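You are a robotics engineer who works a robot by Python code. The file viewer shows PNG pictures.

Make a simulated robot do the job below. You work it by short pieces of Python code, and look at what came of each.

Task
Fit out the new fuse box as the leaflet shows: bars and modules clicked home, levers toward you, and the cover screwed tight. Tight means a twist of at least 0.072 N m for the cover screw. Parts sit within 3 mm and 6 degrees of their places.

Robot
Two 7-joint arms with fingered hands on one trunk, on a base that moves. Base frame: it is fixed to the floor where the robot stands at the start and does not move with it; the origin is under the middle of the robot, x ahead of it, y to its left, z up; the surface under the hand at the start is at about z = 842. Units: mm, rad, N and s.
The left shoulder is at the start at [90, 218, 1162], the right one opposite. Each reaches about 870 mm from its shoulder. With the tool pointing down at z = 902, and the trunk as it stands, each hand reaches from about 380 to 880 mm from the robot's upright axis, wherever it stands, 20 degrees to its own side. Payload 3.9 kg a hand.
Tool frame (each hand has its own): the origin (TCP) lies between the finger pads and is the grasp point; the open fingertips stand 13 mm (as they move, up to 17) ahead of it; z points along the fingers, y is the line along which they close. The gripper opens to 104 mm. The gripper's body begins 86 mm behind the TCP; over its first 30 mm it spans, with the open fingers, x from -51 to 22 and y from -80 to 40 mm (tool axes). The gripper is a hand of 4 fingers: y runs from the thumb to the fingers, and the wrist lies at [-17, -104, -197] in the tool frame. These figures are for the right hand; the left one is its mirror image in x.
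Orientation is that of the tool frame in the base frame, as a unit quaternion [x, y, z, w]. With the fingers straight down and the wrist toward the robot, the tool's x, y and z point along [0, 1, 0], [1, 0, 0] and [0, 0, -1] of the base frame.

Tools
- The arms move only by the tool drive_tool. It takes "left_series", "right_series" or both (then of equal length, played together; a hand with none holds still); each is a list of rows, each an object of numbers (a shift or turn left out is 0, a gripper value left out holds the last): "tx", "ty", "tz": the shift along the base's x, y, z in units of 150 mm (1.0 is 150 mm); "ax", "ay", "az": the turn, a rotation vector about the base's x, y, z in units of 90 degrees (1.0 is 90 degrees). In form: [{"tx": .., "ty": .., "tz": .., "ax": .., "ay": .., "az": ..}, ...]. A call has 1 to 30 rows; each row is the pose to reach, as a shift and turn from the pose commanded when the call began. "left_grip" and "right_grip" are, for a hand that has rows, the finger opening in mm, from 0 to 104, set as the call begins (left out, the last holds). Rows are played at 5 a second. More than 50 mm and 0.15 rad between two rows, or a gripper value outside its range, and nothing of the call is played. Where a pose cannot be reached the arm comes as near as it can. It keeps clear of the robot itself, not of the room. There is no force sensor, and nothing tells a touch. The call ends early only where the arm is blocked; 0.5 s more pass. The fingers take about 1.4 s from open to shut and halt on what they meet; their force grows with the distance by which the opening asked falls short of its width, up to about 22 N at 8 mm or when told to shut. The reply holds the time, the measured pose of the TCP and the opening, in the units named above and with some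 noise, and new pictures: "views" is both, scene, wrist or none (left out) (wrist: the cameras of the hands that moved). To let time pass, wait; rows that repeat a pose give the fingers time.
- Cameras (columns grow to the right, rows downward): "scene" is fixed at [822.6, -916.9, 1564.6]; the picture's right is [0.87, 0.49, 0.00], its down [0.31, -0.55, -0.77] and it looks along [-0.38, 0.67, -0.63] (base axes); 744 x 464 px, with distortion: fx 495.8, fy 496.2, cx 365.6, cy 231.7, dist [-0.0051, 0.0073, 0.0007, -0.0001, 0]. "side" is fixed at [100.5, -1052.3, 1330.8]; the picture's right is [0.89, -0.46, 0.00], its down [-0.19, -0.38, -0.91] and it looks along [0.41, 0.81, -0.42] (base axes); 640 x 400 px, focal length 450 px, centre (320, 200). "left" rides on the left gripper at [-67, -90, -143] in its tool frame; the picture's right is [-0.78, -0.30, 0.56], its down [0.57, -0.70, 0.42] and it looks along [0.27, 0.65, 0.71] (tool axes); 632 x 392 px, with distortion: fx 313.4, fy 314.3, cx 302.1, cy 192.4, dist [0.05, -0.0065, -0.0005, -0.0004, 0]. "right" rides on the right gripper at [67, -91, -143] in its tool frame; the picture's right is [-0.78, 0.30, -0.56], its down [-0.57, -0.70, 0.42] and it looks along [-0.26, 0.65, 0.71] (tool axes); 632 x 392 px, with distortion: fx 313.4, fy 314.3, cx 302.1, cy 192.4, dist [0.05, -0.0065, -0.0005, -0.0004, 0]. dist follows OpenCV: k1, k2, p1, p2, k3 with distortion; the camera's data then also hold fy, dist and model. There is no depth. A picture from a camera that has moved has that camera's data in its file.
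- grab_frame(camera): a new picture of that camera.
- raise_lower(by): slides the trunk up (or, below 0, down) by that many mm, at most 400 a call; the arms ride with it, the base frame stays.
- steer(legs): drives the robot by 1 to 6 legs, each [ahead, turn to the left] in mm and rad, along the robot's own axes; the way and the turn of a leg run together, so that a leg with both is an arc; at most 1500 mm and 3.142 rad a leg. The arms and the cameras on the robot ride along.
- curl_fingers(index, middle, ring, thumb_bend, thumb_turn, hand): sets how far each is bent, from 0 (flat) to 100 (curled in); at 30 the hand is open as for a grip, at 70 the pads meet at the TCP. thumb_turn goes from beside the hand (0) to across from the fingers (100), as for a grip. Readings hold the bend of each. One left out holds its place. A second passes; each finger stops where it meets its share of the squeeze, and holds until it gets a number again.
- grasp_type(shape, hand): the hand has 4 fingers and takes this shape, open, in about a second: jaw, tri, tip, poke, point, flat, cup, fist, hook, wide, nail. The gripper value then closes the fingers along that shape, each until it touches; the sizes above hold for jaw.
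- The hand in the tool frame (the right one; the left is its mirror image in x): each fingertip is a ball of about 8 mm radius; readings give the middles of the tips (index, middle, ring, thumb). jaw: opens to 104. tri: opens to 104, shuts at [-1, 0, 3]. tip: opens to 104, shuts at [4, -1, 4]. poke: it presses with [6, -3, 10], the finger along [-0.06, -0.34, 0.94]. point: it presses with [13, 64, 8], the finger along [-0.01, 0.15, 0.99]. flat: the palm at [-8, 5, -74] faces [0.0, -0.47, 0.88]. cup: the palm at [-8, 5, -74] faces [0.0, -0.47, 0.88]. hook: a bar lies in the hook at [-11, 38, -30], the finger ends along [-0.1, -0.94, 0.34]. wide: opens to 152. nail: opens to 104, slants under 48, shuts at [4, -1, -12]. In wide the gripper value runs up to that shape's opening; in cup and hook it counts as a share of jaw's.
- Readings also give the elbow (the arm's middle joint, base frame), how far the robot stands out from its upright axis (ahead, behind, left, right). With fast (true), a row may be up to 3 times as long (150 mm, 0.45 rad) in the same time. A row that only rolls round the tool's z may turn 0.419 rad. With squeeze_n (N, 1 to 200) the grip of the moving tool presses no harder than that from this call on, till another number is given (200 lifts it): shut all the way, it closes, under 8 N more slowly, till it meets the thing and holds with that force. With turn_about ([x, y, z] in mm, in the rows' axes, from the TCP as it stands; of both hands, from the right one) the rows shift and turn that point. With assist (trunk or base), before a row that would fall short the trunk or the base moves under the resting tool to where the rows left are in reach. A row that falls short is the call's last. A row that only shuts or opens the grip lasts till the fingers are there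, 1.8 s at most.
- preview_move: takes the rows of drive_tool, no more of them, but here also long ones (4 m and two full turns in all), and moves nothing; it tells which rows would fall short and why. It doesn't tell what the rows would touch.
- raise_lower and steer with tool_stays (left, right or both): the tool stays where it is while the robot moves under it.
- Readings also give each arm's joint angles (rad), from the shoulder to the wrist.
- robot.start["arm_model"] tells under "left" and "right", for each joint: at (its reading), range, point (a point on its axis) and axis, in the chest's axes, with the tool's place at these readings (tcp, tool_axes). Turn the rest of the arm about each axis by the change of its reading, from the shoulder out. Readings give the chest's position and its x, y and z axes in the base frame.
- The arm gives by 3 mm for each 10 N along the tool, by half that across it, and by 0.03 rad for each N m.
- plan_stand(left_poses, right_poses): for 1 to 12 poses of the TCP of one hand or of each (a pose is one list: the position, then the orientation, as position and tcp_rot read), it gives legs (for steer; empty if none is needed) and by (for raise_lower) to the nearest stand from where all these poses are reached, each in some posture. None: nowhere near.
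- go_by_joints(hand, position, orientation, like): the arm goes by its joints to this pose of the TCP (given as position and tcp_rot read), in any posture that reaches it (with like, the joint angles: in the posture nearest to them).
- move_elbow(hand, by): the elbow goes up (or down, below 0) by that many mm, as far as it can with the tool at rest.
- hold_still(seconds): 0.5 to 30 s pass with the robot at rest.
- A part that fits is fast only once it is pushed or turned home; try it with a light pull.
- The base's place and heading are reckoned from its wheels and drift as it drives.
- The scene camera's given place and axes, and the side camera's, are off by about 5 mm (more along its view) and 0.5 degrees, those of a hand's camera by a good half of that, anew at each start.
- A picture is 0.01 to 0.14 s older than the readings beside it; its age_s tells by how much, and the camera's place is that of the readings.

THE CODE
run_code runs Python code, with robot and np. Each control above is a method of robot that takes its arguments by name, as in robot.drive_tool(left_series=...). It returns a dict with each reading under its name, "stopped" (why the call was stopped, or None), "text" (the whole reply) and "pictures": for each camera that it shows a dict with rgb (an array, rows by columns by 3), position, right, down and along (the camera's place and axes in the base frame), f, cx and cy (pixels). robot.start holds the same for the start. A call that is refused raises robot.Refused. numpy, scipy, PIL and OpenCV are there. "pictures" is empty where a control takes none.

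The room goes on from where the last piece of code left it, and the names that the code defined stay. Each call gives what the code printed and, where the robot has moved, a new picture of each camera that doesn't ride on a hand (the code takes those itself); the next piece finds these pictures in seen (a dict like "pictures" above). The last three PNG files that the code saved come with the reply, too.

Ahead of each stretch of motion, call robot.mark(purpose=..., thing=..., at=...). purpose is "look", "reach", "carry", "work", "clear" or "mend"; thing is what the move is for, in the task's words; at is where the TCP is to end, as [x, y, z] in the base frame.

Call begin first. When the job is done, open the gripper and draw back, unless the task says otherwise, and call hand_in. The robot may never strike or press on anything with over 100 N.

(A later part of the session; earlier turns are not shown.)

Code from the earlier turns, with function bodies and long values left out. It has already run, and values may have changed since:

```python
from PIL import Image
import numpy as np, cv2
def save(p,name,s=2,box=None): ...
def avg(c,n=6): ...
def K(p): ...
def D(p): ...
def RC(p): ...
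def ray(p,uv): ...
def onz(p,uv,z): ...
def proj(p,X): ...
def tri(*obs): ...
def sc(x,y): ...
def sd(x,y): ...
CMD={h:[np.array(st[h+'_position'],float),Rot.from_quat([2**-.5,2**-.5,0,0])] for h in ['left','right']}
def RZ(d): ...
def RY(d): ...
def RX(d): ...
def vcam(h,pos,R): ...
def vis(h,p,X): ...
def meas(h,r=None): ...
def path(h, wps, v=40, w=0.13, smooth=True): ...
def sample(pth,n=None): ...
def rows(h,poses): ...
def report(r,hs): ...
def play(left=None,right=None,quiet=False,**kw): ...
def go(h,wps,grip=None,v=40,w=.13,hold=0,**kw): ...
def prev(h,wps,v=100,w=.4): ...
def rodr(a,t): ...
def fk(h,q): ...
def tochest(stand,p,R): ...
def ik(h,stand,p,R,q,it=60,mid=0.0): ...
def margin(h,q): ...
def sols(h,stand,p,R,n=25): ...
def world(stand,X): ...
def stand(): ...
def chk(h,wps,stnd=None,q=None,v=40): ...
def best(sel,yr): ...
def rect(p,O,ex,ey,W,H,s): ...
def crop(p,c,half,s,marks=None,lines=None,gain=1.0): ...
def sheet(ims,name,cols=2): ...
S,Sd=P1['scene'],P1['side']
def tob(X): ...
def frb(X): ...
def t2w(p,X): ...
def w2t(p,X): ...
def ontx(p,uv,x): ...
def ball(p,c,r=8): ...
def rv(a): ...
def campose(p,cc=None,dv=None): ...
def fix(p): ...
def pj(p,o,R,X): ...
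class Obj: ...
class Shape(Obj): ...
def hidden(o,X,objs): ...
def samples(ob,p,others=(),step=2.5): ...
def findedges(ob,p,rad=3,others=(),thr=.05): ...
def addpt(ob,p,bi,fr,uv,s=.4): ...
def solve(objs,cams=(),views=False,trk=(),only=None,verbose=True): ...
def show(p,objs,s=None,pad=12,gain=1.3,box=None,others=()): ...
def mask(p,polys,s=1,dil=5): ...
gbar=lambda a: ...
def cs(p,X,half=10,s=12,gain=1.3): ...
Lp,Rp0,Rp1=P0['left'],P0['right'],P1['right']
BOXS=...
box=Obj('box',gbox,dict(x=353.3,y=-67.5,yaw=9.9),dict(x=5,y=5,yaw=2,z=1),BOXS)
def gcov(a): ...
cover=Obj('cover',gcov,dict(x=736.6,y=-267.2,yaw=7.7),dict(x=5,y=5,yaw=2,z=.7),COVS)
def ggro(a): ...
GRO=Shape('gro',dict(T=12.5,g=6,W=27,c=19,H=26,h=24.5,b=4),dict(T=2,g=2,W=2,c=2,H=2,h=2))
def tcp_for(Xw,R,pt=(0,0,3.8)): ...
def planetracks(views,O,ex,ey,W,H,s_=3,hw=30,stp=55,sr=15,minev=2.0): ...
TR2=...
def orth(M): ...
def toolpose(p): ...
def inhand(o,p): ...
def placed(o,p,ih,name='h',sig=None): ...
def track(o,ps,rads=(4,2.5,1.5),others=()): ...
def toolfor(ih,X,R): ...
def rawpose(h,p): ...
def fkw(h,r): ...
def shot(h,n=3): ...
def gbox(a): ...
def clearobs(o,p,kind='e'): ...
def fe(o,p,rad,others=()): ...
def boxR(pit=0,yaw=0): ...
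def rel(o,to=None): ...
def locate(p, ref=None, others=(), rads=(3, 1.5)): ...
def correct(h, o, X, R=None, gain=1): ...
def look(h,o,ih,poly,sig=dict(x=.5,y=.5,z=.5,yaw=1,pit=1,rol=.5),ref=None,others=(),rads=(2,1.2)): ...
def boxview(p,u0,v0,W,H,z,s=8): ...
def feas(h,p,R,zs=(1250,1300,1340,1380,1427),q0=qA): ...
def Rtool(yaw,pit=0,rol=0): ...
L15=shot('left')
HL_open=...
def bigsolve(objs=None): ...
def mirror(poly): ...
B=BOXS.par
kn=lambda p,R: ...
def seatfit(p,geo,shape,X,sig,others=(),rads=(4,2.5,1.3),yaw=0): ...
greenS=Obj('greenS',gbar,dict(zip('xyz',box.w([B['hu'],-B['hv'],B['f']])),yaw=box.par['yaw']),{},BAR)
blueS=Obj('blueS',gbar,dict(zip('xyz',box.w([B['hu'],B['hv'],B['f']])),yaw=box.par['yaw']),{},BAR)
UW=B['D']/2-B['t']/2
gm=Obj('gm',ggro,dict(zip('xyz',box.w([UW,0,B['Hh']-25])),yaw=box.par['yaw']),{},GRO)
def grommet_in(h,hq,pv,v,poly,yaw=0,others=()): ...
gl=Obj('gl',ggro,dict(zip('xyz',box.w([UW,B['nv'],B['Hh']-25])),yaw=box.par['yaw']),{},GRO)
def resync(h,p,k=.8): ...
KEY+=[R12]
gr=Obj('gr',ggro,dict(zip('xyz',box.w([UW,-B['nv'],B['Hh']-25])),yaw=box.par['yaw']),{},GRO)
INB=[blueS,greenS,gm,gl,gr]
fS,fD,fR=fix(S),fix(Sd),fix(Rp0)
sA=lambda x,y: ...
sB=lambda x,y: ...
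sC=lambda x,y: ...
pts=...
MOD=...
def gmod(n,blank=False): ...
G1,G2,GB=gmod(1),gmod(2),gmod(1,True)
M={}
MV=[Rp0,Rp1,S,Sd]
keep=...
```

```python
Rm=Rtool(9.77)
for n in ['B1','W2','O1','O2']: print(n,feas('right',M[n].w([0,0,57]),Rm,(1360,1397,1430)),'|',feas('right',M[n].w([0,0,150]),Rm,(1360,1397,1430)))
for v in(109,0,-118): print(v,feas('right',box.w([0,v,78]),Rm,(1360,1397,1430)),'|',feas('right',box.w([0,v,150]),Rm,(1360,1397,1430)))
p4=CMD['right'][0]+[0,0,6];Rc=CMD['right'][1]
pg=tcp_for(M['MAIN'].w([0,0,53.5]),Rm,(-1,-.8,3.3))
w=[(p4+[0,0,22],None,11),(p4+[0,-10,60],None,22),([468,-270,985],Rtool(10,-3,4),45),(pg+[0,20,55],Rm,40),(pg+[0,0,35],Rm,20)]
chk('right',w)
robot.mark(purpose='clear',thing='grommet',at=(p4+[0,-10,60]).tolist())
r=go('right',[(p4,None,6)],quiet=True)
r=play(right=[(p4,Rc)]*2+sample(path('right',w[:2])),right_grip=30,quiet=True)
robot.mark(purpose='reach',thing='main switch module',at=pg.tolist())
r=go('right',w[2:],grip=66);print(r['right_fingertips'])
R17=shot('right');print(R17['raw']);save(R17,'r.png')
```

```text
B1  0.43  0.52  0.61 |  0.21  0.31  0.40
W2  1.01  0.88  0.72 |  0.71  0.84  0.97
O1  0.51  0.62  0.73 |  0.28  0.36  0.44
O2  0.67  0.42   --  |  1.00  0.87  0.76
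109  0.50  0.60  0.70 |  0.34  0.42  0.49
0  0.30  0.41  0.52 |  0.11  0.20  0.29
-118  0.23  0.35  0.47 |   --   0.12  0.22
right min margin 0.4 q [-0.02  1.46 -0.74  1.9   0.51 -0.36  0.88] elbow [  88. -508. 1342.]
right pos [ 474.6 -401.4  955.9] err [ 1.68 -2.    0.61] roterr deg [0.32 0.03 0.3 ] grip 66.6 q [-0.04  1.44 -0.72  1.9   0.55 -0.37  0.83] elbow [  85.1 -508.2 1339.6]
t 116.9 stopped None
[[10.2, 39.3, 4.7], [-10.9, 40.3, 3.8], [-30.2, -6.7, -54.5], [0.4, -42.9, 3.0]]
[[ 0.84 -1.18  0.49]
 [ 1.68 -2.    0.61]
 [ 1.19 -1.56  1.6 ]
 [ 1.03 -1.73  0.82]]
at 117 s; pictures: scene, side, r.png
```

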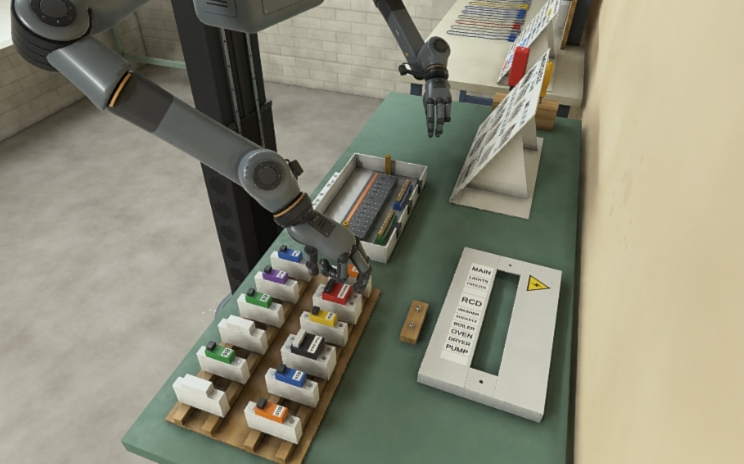

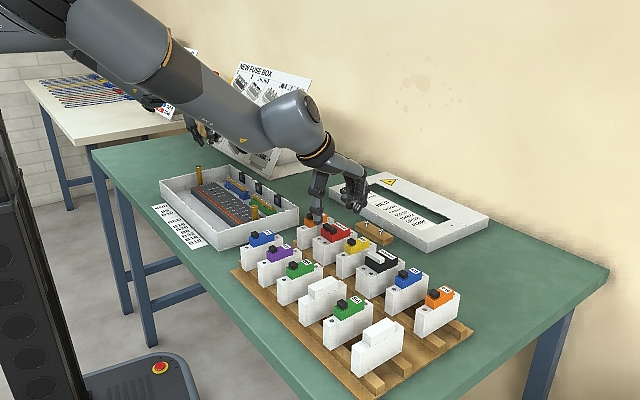

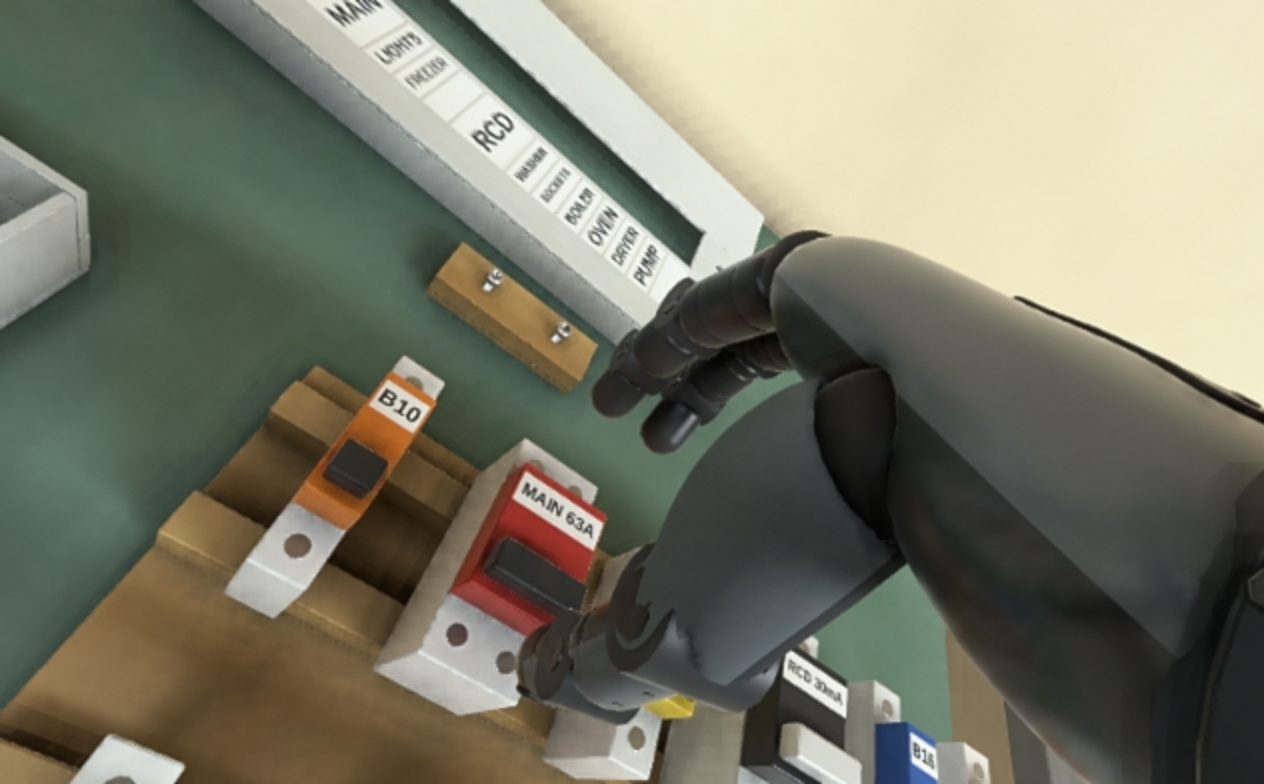

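```python
HR_66=[(1264,420),(1020,295),(820,228),(680,275),(625,330),(588,395),(605,420),(640,452),(680,455),(660,520),(615,570),(590,612),(530,625),(515,695),(560,712),(625,728),(650,705),(745,712),(790,645),(900,565),(1030,784),(1264,784)]
mask(R17,[HR_66],2,3);KEY+=[R17]
for rad in(4,2,1.3):
    for o in M.values(): fe(o,R17,rad,[q for q in M.values() if q is not o])
    fe(box,R17,rad);fe(cover,R17,rad)
    solve(list(M.values())+[box,cover],cams=['right'] if rad<4 else [],views=True,only=KEY,trk=TR2,verbose=rad<2)
print(MOD,R17['dv'],box,BOXS);print([M[n] for n in('O1','MAIN','Y')])
sheet([show(R17,list(M.values()),s=4,box=(100,160,500,392))],'a.png')
```

```text
rms 0.26 14696
right [-1.96 -0.57 -1.61 -0.14 -0.23  0.11] +- [0.35 0.33 0.26 0.06 0.06 0.05]
mod L=81.64 W=17.32 H=43.36 nl=43.65 nd=0.34 NH=59.70 l0=-18.66 l1=-8.09 lm=2.44 LH=67.66 a0=7.30 a1=18.81 am=0.60 [-0.76  0.02 -0.29 -0.05 -0.07 -0.05] box x=352.76 y=-69.21 z=842.66 yaw=9.77 boxs D=199.56 Wd=339.57 Hh=43.66 t=3.97 f=3.24 nv=89.89 nw=20.78 nd=22.56 ru=33.42 rv=128.08 rh=20.83 hu=65.90 hv=67.96 hg=15.36 hL=101.25 hk=2.83 ha=20.44 hh=9.50 su=0.06 sl=13.11 sw=4.99 pv=18.23 o0=-25.80 o1=-18.12 ov=127.87
[O1 x=461.64 y=-339.28 z=863.52 yaw=9.71, MAIN x=472.29 y=-400.41 z=863.28 yaw=9.79, Y x=482.63 y=-461.40 z=863.40 yaw=9.72]
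at 117 s; pictures: a.png
```

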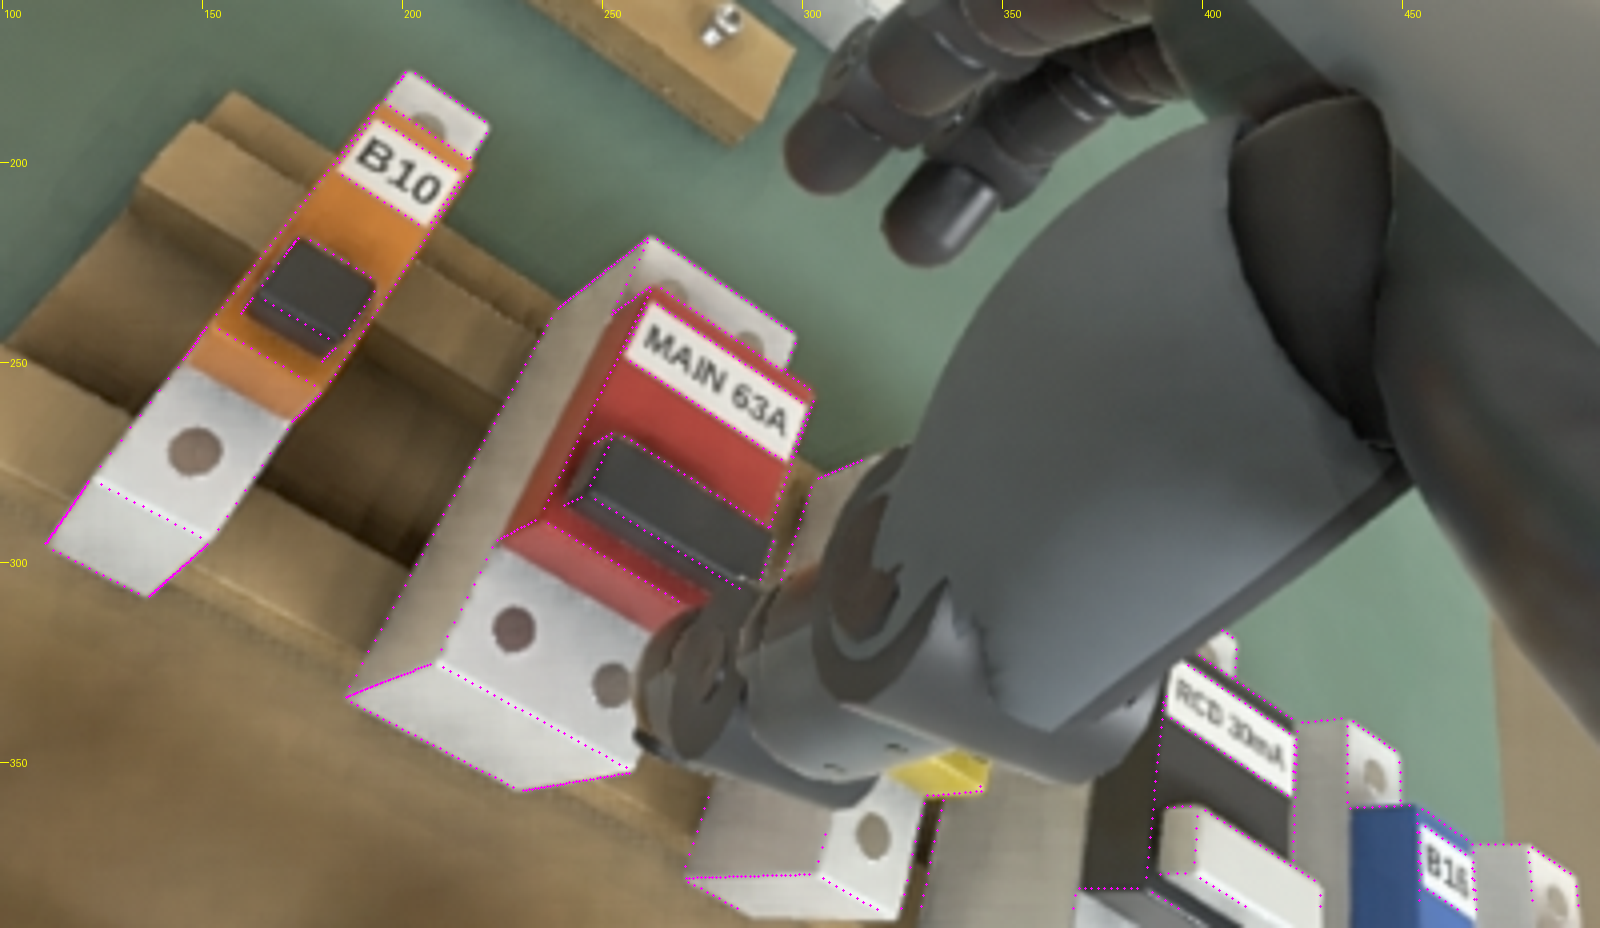

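```python
resync('right',R17,.6)
o=M['MAIN'];pg=tcp_for(o.w([0,0,53.5]),Rm,(0,-1,3.3))
r=go('right',[(pg+[0,0,10],Rm,13),(pg,Rm,6)]);r=go('right',[(pg,None)],grip=0);print(r['right_fingertips'])
R18=shot('right');print(R18['raw'])
HR_44=[(1264,420),(1020,295),(820,228),(680,290),(615,355),(580,425),(595,450),(635,485),(670,490),(655,530),(610,570),(590,580),(552,585),(528,625),(535,665),(600,690),(660,685),(745,698),(790,645),(900,565),(1030,784),(1264,784)]
mask(R18,[HR_44],2,3)
SM=dict(x=1,y=1,z=.5,yaw=3,pit=2,rol=3)
h=placed(o,R18,inhand(o,R18),sig=SM);track(h,[R18],(4,2,1.3));ih=inhand(h,R18);print(ih[0])
sheet([show(R18,[h],s=5,box=(160,160,400,380))],'a.png')
```

```text
right pos [ 473.8 -400.1  920.3] err [0.53 0.14 0.22] roterr deg [0.16 0.01 0.21] grip 66.6 q [-0.02  1.33 -0.74  1.8   0.5  -0.35  0.8 ] elbow [  85.9 -498.1 1306.4]
t 118.1 stopped None
right pos [ 473.8 -400.1  920.3] err [0.53 0.14 0.22] roterr deg [ 0.18 -0.15  0.21] grip 36.7 q [-0.03  1.33 -0.74  1.8   0.49 -0.35  0.8 ] elbow [  88.6 -500.  1308.6]
t 120.0 stopped None
[[7.9, 25.3, 3.8], [-10.9, 25.5, 4.1], [-30.0, -7.3, -58.9], [0.7, -29.7, 3.1]]
[[ 0.07 -0.13  1.1 ]
 [ 0.53  0.14  0.22]
 [ 0.85  0.53  1.88]
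 [ 0.46  0.16  0.96]]
h x=471.91 y=-400.62 z=863.40 yaw=9.77 pit=0.05 rol=0.09 [241] rms 0.34 {'x': 0.13, 'y': 0.1, 'z': 0.32, 'yaw': 0.11, 'pit': 0.19, 'rol': 0.14}
[-0.33 -1.9  57.64]
at 120 s; pictures: scene, side, a.png
```

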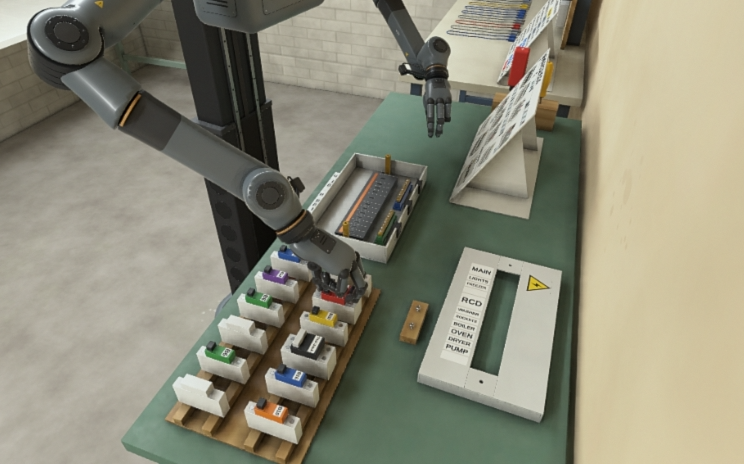

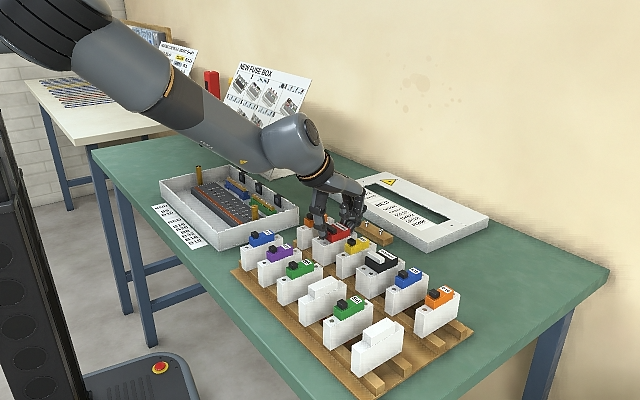

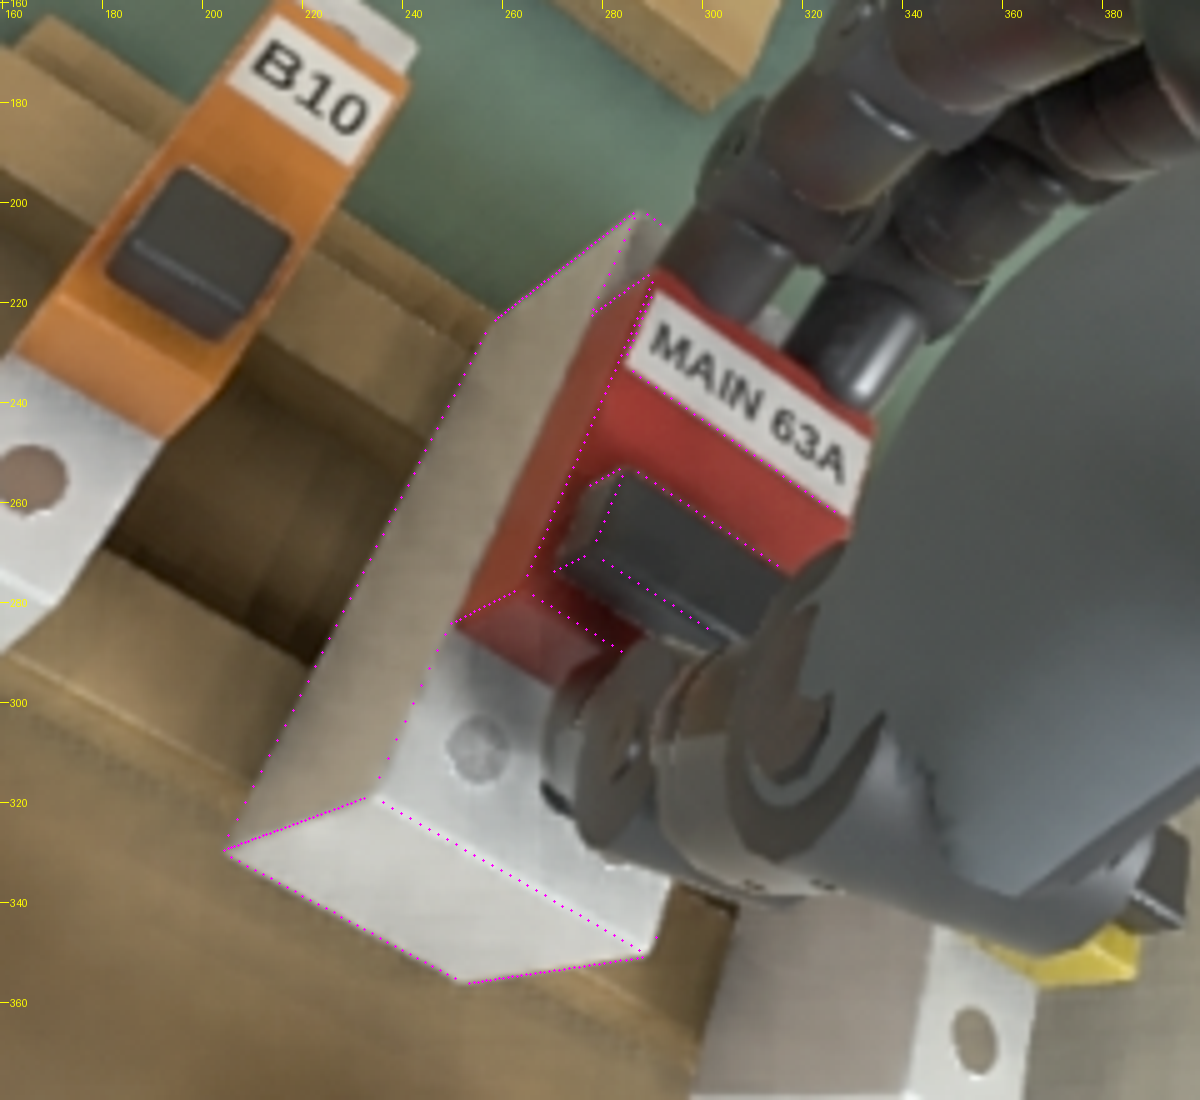

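```python
B=BOXS.par;PV=B['pv'];RH=B['rh']
ph,Rh=toolfor(ih,box.w([0,6*PV,RH+28]),boxR())
w=[(pg+[0,0,25],None,13),(pg+[0,3,80],None,28),(pg+[-12,45,102],None,40),(ph+[25,-90,68],Rh,45),(ph+[3,-12,25],Rh,35),(ph,Rh,15)]
chk('right',w)
robot.mark(purpose='carry',thing='main switch module',at=ph.tolist())
r=go('right',w);print(r['right_fingertips'])
SH=dict(x=.7,y=.7,z=.7,yaw=3,pit=2,rol=3)
R19,hq=look('right',o,ih,HR_44,sig=SH,rads=(5,3,1.3),others=INB)
def fixedviews():
    a,b=avg('scene',4),avg('side',4);a['hand']='scene';b['hand']='side';return a,b
Sx,Dx=fixedviews();Lx=shot('left')
sheet([show(R19,[box,hq],s=3,box=(60,100,440,392),others=INB),crop(Lx,(450,150),(180,130),3),show(Sx,[hq],s=10,pad=14),show(Dx,[hq],s=10,pad=14)],'a.png')
```

```text
right min margin 0.1 q [ 0.02  0.38 -1.24  2.   -0.45 -1.35  1.15] elbow [  85. -305. 1119.]
right pos [336.9  40.9 950.3] err [0.93 1.72 1.16] roterr deg [ 0.04  0.14 -0.09] grip 35.8 q [ 0.16  0.45 -1.34  2.02 -0.37 -1.4   1.28] elbow [ 127.  -318.6 1127.2]
t 123.9 stopped None
[[7.9, 25.3, 3.8], [-10.9, 25.5, 4.1], [-29.5, -5.0, -63.4], [0.7, -29.7, 3.1]]
view [ 0.23 -0.63 -1.15  0.02 -0.04  0.02] rms 0.35 435
h x=334.00 y=38.50 z=891.46 yaw=9.50 pit=0.60 rol=-0.02 [243] rms 0.35 {'x': 0.13, 'y': 0.11, 'z': 0.33, 'yaw': 0.13, 'pit': 0.17, 'rol': 0.13}
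rel [ -0.22 109.33  48.8 ] [-0.27  0.6  -0.02] tool-cmd [0.32 0.17 0.39]
at 124 s; pictures: scene, side
```

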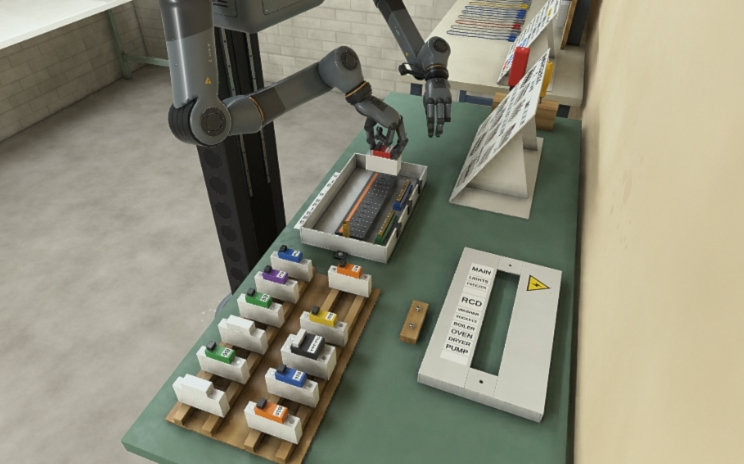

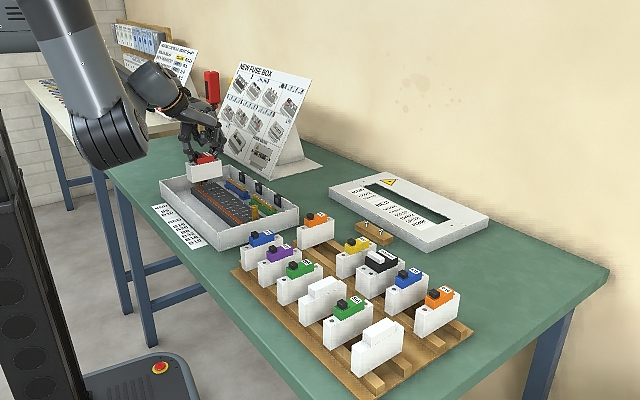

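```python
def sheet(ims,name,cols=2):
    rws=[ims[i:i+cols] for i in range(0,len(ims),cols)];W=max(sum(i.width for i in r) for r in rws);H=sum(max(i.height for i in r) for r in rws)
    o=Image.new('RGB',(W,H));y=0
    for r in rws:
        x=0
        for i in r: o.paste(i,(x,y));x+=i.width
        y+=max(i.height for i in r)
    if max(W,H)>1900: k=1900/max(W,H);o=o.resize((int(W*k),int(H*k)),Image.LANCZOS)
    o.save(name)
sheet([show(R19,[box,hq],s=2,box=(60,100,440,392),others=INB),show(Lx,[hq],s=4,pad=30),show(Dx,[hq],s=10,pad=14),crop(L15,(225,40),(45,45),7,gain=1.5)],'a.png')
```

```text
at 124 s; pictures: a.png
```

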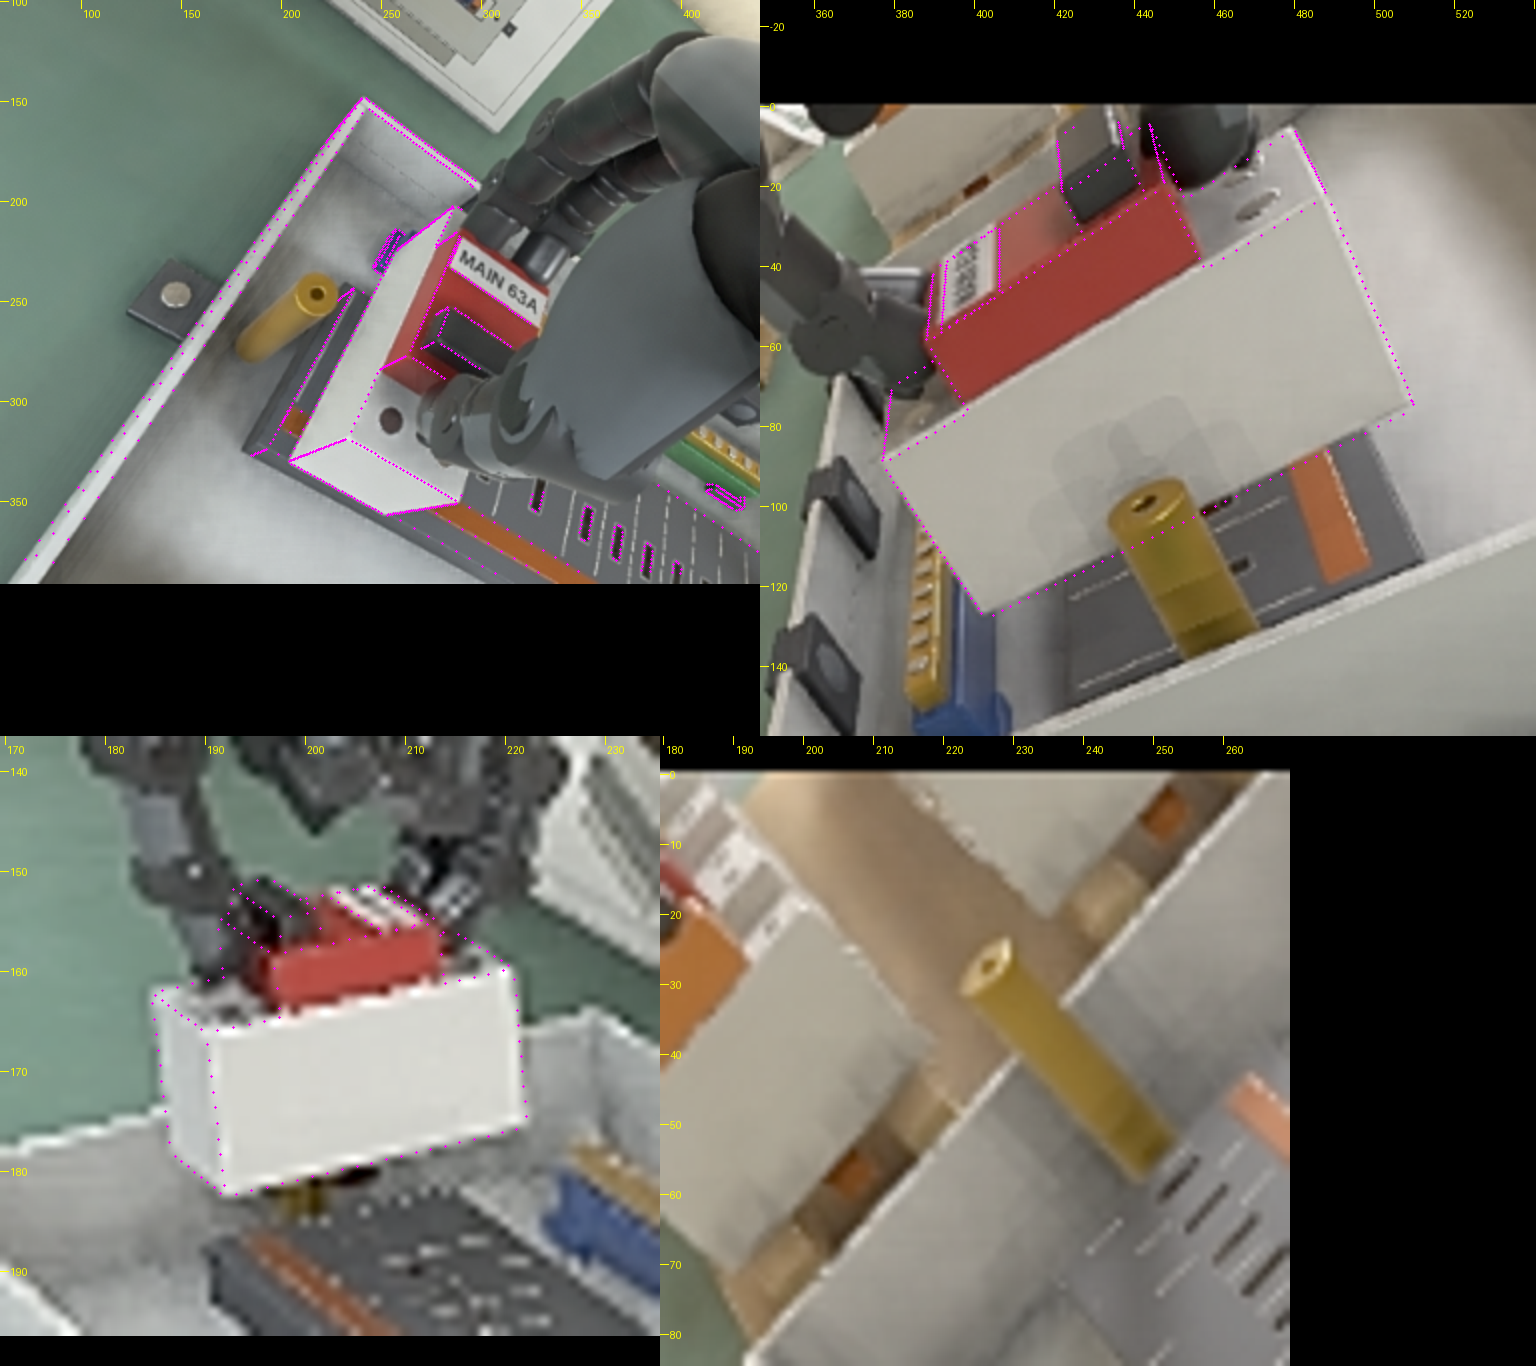

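```python
def onplane(p,uv,o,axis,val):
    c,d=ray(fix(p),uv);cl=o.loc(c);dl=o.T()[1].T@d;return cl+dl*(val-cl[axis])/dl[axis]
print([onplane(L15,u,M['O1'],1,2) for u in[(202.3,57.5),(206.5,62.5),(210.5,58),(206.5,53.5)]],onplane(Dx,(204,181.8),hq,1,0))
mask(Lx,[HL_open],2);locate(Lx,others=[hq,*INB],rads=(4,2,1.5));LP=Lx
def leftview():
    p=dict(LP);p['rgb']=avg('left',3)['rgb'];p.pop('_L',None);return p
ih=inhand(hq,R19);resync('right',R19)
p2,Rq=correct('right',hq,box.w([0,6*PV,RH+15]),boxR())
r=go('right',[(p2,Rq,4.5)])
R20,hq=look('right',o,ih,HR_44,sig=SH,rads=(3,1.3),others=INB)
Lx=leftview();h2=placed(o,R20,inhand(hq,R20),sig=SH);track(h2,[Lx,R20],(2,1.3),[box]);print(rel(h2))
sheet([show(Lx,[h2],s=4,pad=30)],'a.png')
```

```text
[array([ 6.63,  2.  , -3.39]), array([  8.14,   2.  , -14.68]), array([ -3.29,   2.  , -14.68]), array([-4.21,  2.  , -4.26])] [ -2.78   0.   -12.94]
view [ 0.05 -1.08 -0.95  0.23  0.05  0.13] rms 0.37 416
right pos [335.6  37.6 937.4] err [-0.24 -1.66  0.9 ] roterr deg [ 0.03  0.33 -0.36] grip 35.8 q [ 0.15  0.46 -1.35  1.98 -0.39 -1.36  1.31] elbow [ 120.8 -324.2 1127.6]
t 124.7 stopped None
view [ 0.04 -0.44 -0.75 -0.   -0.08 -0.02] rms 0.34 396
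h x=333.35 y=37.37 z=878.35 yaw=9.36 pit=0.10 rol=0.11 [245] rms 0.36 {'x': 0.13, 'y': 0.11, 'z': 0.35, 'yaw': 0.13, 'pit': 0.17, 'rol': 0.13}
rel [ -1.05 108.33  35.69] [-0.4   0.1   0.11] tool-cmd [-0.67 -1.26 -0.05]
h x=333.35 y=37.39 z=878.56 yaw=9.36 pit=0.16 rol=0.14 [232, 246] rms 0.39 {'x': 0.1, 'y': 0.08, 'z': 0.11, 'yaw': 0.12, 'pit': 0.11, 'rol': 0.12}
(array([ -1.05, 108.34,  35.9 ]), array([-0.41,  0.16,  0.14]))
at 125 s; pictures: scene, side, a.png
```

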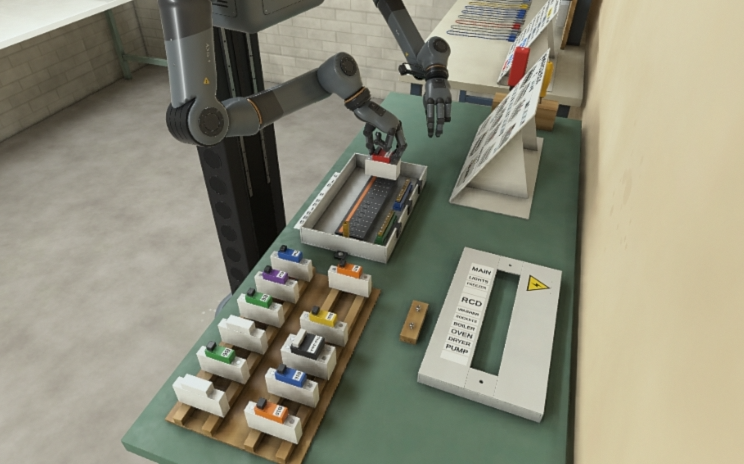

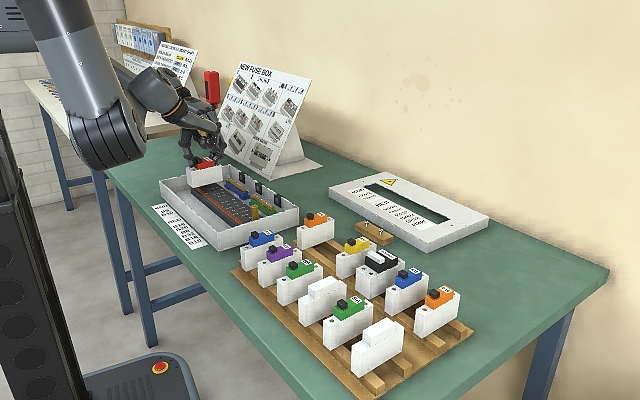

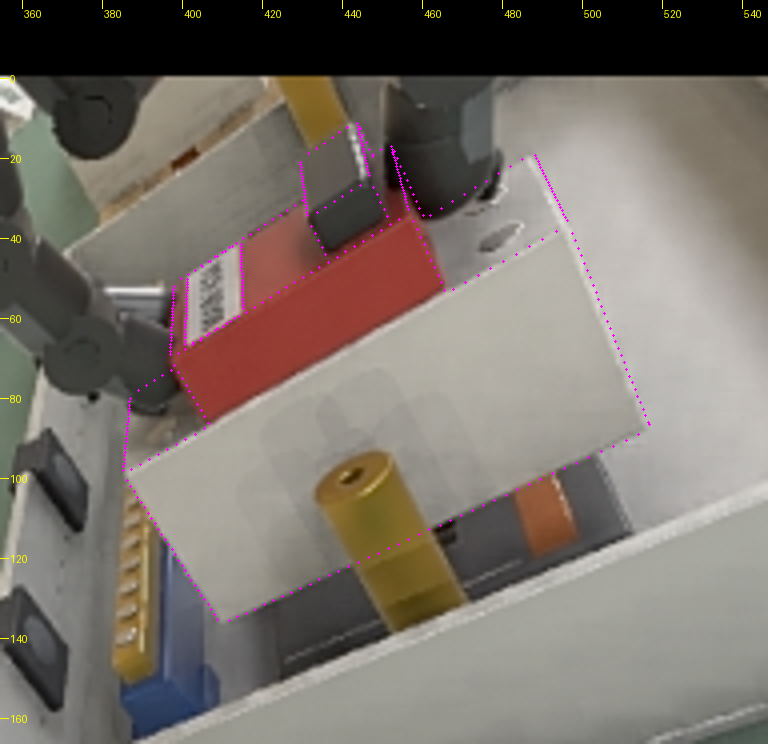

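```python
ih=inhand(h2,R20);resync('right',R20)
p3,Rq=correct('right',h2,box.w([0,6*PV,RH+8.5]),boxR())
r=go('right',[(p3+[0,0,6.5],Rq,2),(p3,Rq,2)])
SHz=dict(x=.7,y=.7,z=1.5,yaw=3,pit=2,rol=3)
R21,hq=look('right',o,ih,HR_44,sig=SHz,rads=(3,1.3),others=INB)
```

```text
right pos [337.4  40.4 930.8] err [1.42 0.84 0.9 ] roterr deg [-0.24  0.23 -0.2 ] grip 35.8 q [ 0.17  0.45 -1.36  1.96 -0.39 -1.35  1.32] elbow [ 127.6 -320.3 1131.8]
t 125.9 stopped None
view [-0.6  -0.59 -1.56 -0.06  0.08 -0.06] rms 0.36 394
h x=334.91 y=38.66 z=871.31 yaw=9.87 pit=0.41 rol=-0.52 [247] rms 0.36 {'x': 0.13, 'y': 0.12, 'z': 0.38, 'yaw': 0.13, 'pit': 0.18, 'rol': 0.14}
rel [  0.7  109.33  28.65] [ 0.1   0.41 -0.52] tool-cmd [ 0.94  0.47 -0.43]
at 126 s; pictures: scene, side
```

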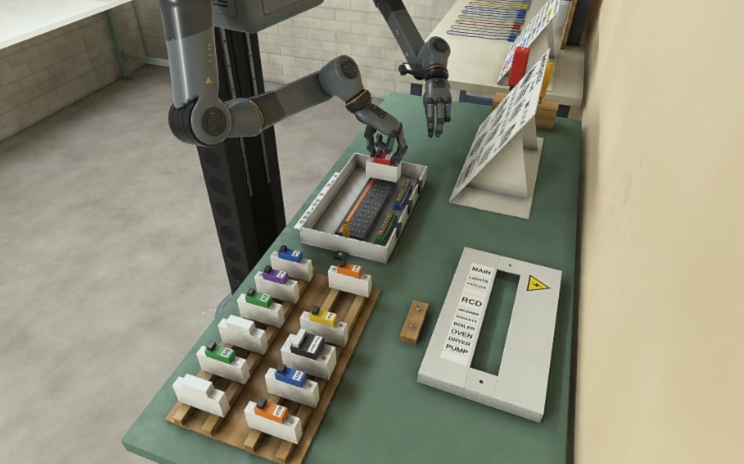

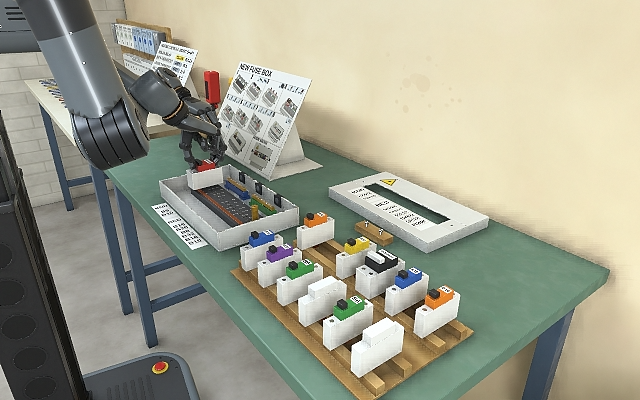

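```python
ih=inhand(hq,R21)
p4,_=correct('right',hq,box.w([.3,6*PV,RH]))
robot.mark(purpose='work',thing='main switch module',at=(p4-[0,0,9]).tolist())
r=go('right',[(p4-[0,0,1],None,3)])
R22,hq=look('right',o,ih,HR_44,sig=SHz,rads=(4,2,1.3),others=INB)
Lx=leftview();h2=placed(o,R22,inhand(hq,R22),sig=SHz);track(h2,[Lx,R22],(2,1.3),[box]);print(rel(h2),RH)
r=go('right',[(p4-[0,0,9],None,3)]);print(r['right_fingertips'])
R23,hq=look('right',o,inhand(h2,R22),HR_44,sig=SHz,rads=(4,2,1.3),others=INB)
Lx=leftview();h2=placed(o,R23,inhand(hq,R23),sig=SHz);track(h2,[Lx,R23],(2,1.3),[box]);print(rel(h2),RH)
```

```text
right pos [335.9  41.4 923.6] err [0.32 1.88 2.52] roterr deg [ 0.05 -0.32 -0.04] grip 35.6 q [ 0.16  0.46 -1.37  1.94 -0.4  -1.32  1.33] elbow [ 122.7 -323.3 1130.7]
t 126.7 stopped None
view [ 0.16 -0.46 -0.41 -0.   -0.06 -0.11] rms 0.33 382
h x=334.60 y=38.43 z=864.83 yaw=9.91 pit=-0.01 rol=-0.73 [246] rms 0.38 {'x': 0.13, 'y': 0.12, 'z': 0.38, 'yaw': 0.13, 'pit': 0.18, 'rol': 0.14}
rel [  0.36 109.16  22.17] [ 0.15 -0.01 -0.73] tool-cmd [0.54 0.48 1.81]
h x=334.60 y=38.44 z=865.10 yaw=9.87 pit=0.01 rol=-0.71 [232, 249] rms 0.42 {'x': 0.11, 'y': 0.09, 'z': 0.12, 'yaw': 0.12, 'pit': 0.12, 'rol': 0.13}
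(array([  0.36, 109.17,  22.44]), array([ 0.1 ,  0.01, -0.71])) 20.831235961218404
right pos [336.5  40.8 921.6] err [0.92 1.28 8.52] roterr deg [ 0.22 -0.3  -0.29] grip 36.3 q [ 0.16  0.45 -1.36  1.93 -0.41 -1.31  1.34] elbow [ 123.2 -321.4 1130.2]
t 127.7 stopped None
[[7.9, 25.3, 3.8], [-10.6, 25.1, 2.5], [-30.2, -4.5, -64.4], [-0.4, -30.5, 2.4]]
view [-0.03 -0.69 -0.09 -0.09 -0.02 -0.  ] rms 0.32 393
h x=334.92 y=38.34 z=863.37 yaw=9.85 pit=0.11 rol=-0.33 [211] rms 0.40 {'x': 0.14, 'y': 0.15, 'z': 0.37, 'yaw': 0.13, 'pit': 0.18, 'rol': 0.18}
rel [  0.66 109.02  20.71] [ 0.08  0.11 -0.33] tool-cmd [1.4  0.4  7.49]
h x=334.91 y=38.25 z=863.79 yaw=9.73 pit=0.53 rol=-0.41 [210, 225] rms 0.47 {'x': 0.13, 'y': 0.1, 'z': 0.13, 'yaw': 0.12, 'pit': 0.14, 'rol': 0.14}
(array([  0.63, 108.93,  21.13]), array([-0.04,  0.53, -0.41])) 20.831235961218404
at 128 s; pictures: scene, side
```

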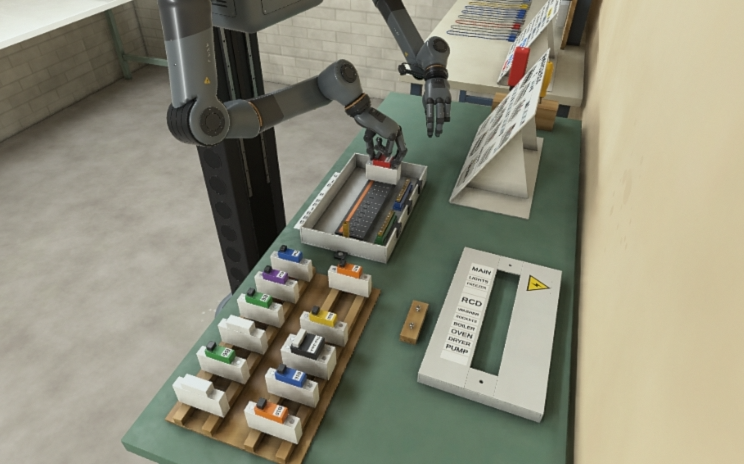

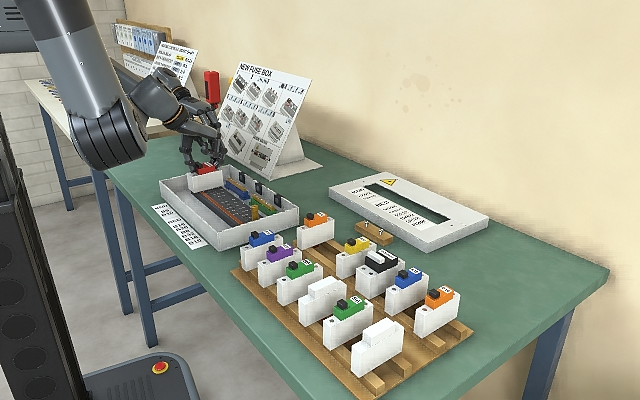

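```python
ih=inhand(h2,R23)
r=go('right',[(p4+[0,0,2],None,5.5)]);print(r['right_fingertips'])
R24,hq=look('right',o,ih,HR_44,sig=SHz,rads=(4,2,1.3),others=INB)
Lx=leftview();h2=placed(o,R24,inhand(hq,R24),sig=SHz);track(h2,[Lx,R24],(2,1.3),[box]);print(rel(h2),RH)
```

```text
right pos [337.6  39.5 923.4] err [ 2.02 -0.02 -0.68] roterr deg [-0.24  0.23 -0.2 ] grip 36.0 q [ 0.16  0.46 -1.36  1.94 -0.4  -1.33  1.33] elbow [ 124.8 -324.1 1131.1]
t 128.4 stopped None
[[7.9, 25.3, 3.8], [-11.0, 25.2, 4.0], [-29.9, -4.1, -64.7], [-0.1, -30.9, 2.6]]
view [ 0.21 -0.33 -0.72  0.03 -0.06 -0.04] rms 0.34 389
h x=334.44 y=38.20 z=863.93 yaw=9.90 pit=0.00 rol=0.14 [247] rms 0.40 {'x': 0.14, 'y': 0.12, 'z': 0.37, 'yaw': 0.13, 'pit': 0.18, 'rol': 0.14}
rel [  0.16 108.96  21.27] [0.13 0.   0.14] tool-cmd [ 0.96 -0.51 -1.89]
h x=334.41 y=38.29 z=864.39 yaw=9.91 pit=-0.20 rol=0.16 [222, 245] rms 0.43 {'x': 0.1, 'y': 0.09, 'z': 0.12, 'yaw': 0.12, 'pit': 0.11, 'rol': 0.13}
(array([  0.15, 109.06,  21.73]), array([ 0.15, -0.2 ,  0.16])) 20.831235961218404
at 128 s; pictures: scene, side
```

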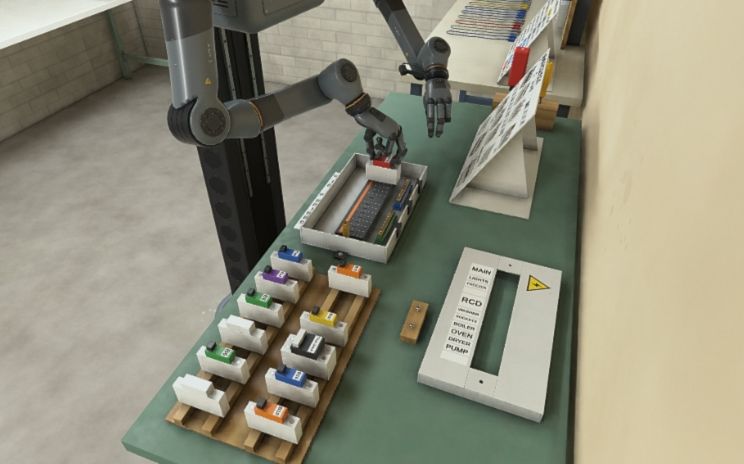

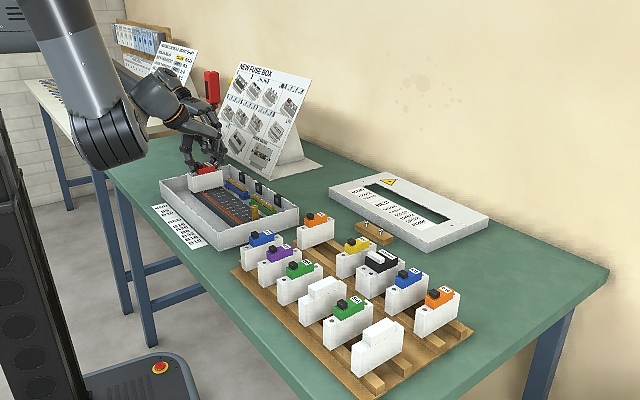

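```python
r=go('right',[(p4+[0,0,4],None,5.5)]);print(r['right_fingertips'])
R25,hq=look('right',o,inhand(h2,R24),HR_44,sig=SHz,rads=(4,2,1.3),others=INB)
Lx=leftview();h2=placed(o,R25,inhand(hq,R25),sig=SHz);track(h2,[Lx,R25],(2,1.3),[box]);print(rel(h2),RH)
```

```text
right pos [337.3  39.5 923.9] err [ 1.72 -0.02 -2.18] roterr deg [-0.05 -0.08 -0.2 ] grip 35.2 q [ 0.15  0.46 -1.36  1.94 -0.4  -1.33  1.33] elbow [ 123.8 -322.9 1127.3]
t 129.0 stopped None
[[7.9, 25.3, 3.8], [-11.0, 25.2, 4.0], [-29.9, -4.1, -64.7], [-0.1, -30.0, 2.9]]
view [ 0.7  -0.56 -0.41  0.02 -0.1  -0.02] rms 0.36 389
h x=334.26 y=38.22 z=863.87 yaw=9.91 pit=-0.16 rol=0.12 [246] rms 0.39 {'x': 0.14, 'y': 0.12, 'z': 0.36, 'yaw': 0.13, 'pit': 0.18, 'rol': 0.14}
rel [ -0.01 109.01  21.21] [ 0.14 -0.16  0.12] tool-cmd [ 0.42 -0.5  -3.49]
h x=334.22 y=38.26 z=864.20 yaw=9.91 pit=-0.24 rol=0.11 [223, 243] rms 0.42 {'x': 0.11, 'y': 0.09, 'z': 0.12, 'yaw': 0.12, 'pit': 0.11, 'rol': 0.13}
(array([ -0.04, 109.05,  21.54]), array([ 0.15, -0.24,  0.11])) 20.831235961218404
at 129 s; pictures: scene, side
```

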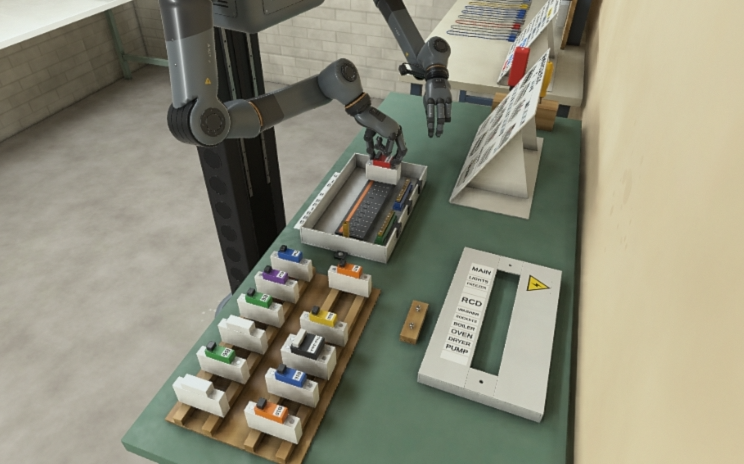

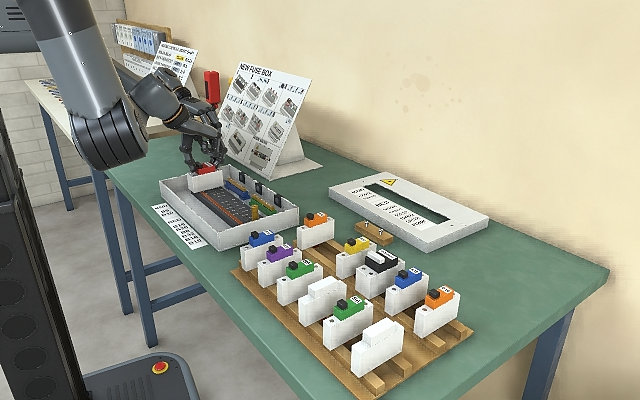

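```python
ZH=21.2
def seated(n,slot): 
    o=Obj(n,M[n].geo,dict(zip('xyz',box.w([0,slot*PV,ZH])),yaw=box.par['yaw']),dict(),MOD);return o
IN=[seated('MAIN',6)];TRAY=[n for n in M if n!='MAIN']
pn=p4+[0,0,1];Rc=CMD['right'][1]
robot.mark(purpose='clear',thing='main switch module',at=(pn+[0,-20,50]).tolist())
r=play(right=[(pn,Rc)]*2+sample(path('right',[(pn+[0,0,20],None,10),(pn+[3,-20,50],Rm,25)])),right_grip=62,quiet=True)
o=M['Ga'];pg=tcp_for(o.w([0,0,53.5]),Rm,(4,-1,3.3))
robot.mark(purpose='reach',thing='green B6 module',at=pg.tolist())
r=robot.grasp_type(shape='tip',hand='right');print(r['right_fingertips'],r['right_bend'])
w=[([385,-200,972],Rm,45),(pg+[0,25,45],Rm,45),(pg+[0,0,33],Rm,20)];chk('right',w)
r=go('right',w,grip=62);print(r['right_fingertips'],r['right_bend'])
R26=shot('right');save(R26,'r.png')
```

```text
[[12.7, 57.1, 2.5], [-10.9, -2.9, -44.1], [-30.1, -6.7, -53.9], [-0.1, -60.0, 1.3]] [32.0, 92.0, 95.0, 34.0, 98.0]
right min margin 0.19 q [-0.71  1.54 -0.27  1.77 -0.22  0.06  1.5 ] elbow [  12. -508. 1389.]
right pos [ 362.2 -485.6  954.4] err [-0.1   0.65  1.16] roterr deg [ 0.09 -0.07  0.05] grip 61.4 q [-0.73  1.54 -0.24  1.77 -0.27  0.07  1.55] elbow [  11.  -506.9 1391.9]
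t 134.8 stopped None
[[10.1, 36.7, 3.5], [-10.8, -3.3, -44.6], [-30.1, -6.7, -53.9], [-0.6, -39.3, 3.4]] [47.0, 93.0, 95.0, 46.0, 99.0]
at 135 s; pictures: scene, side, r.png
```

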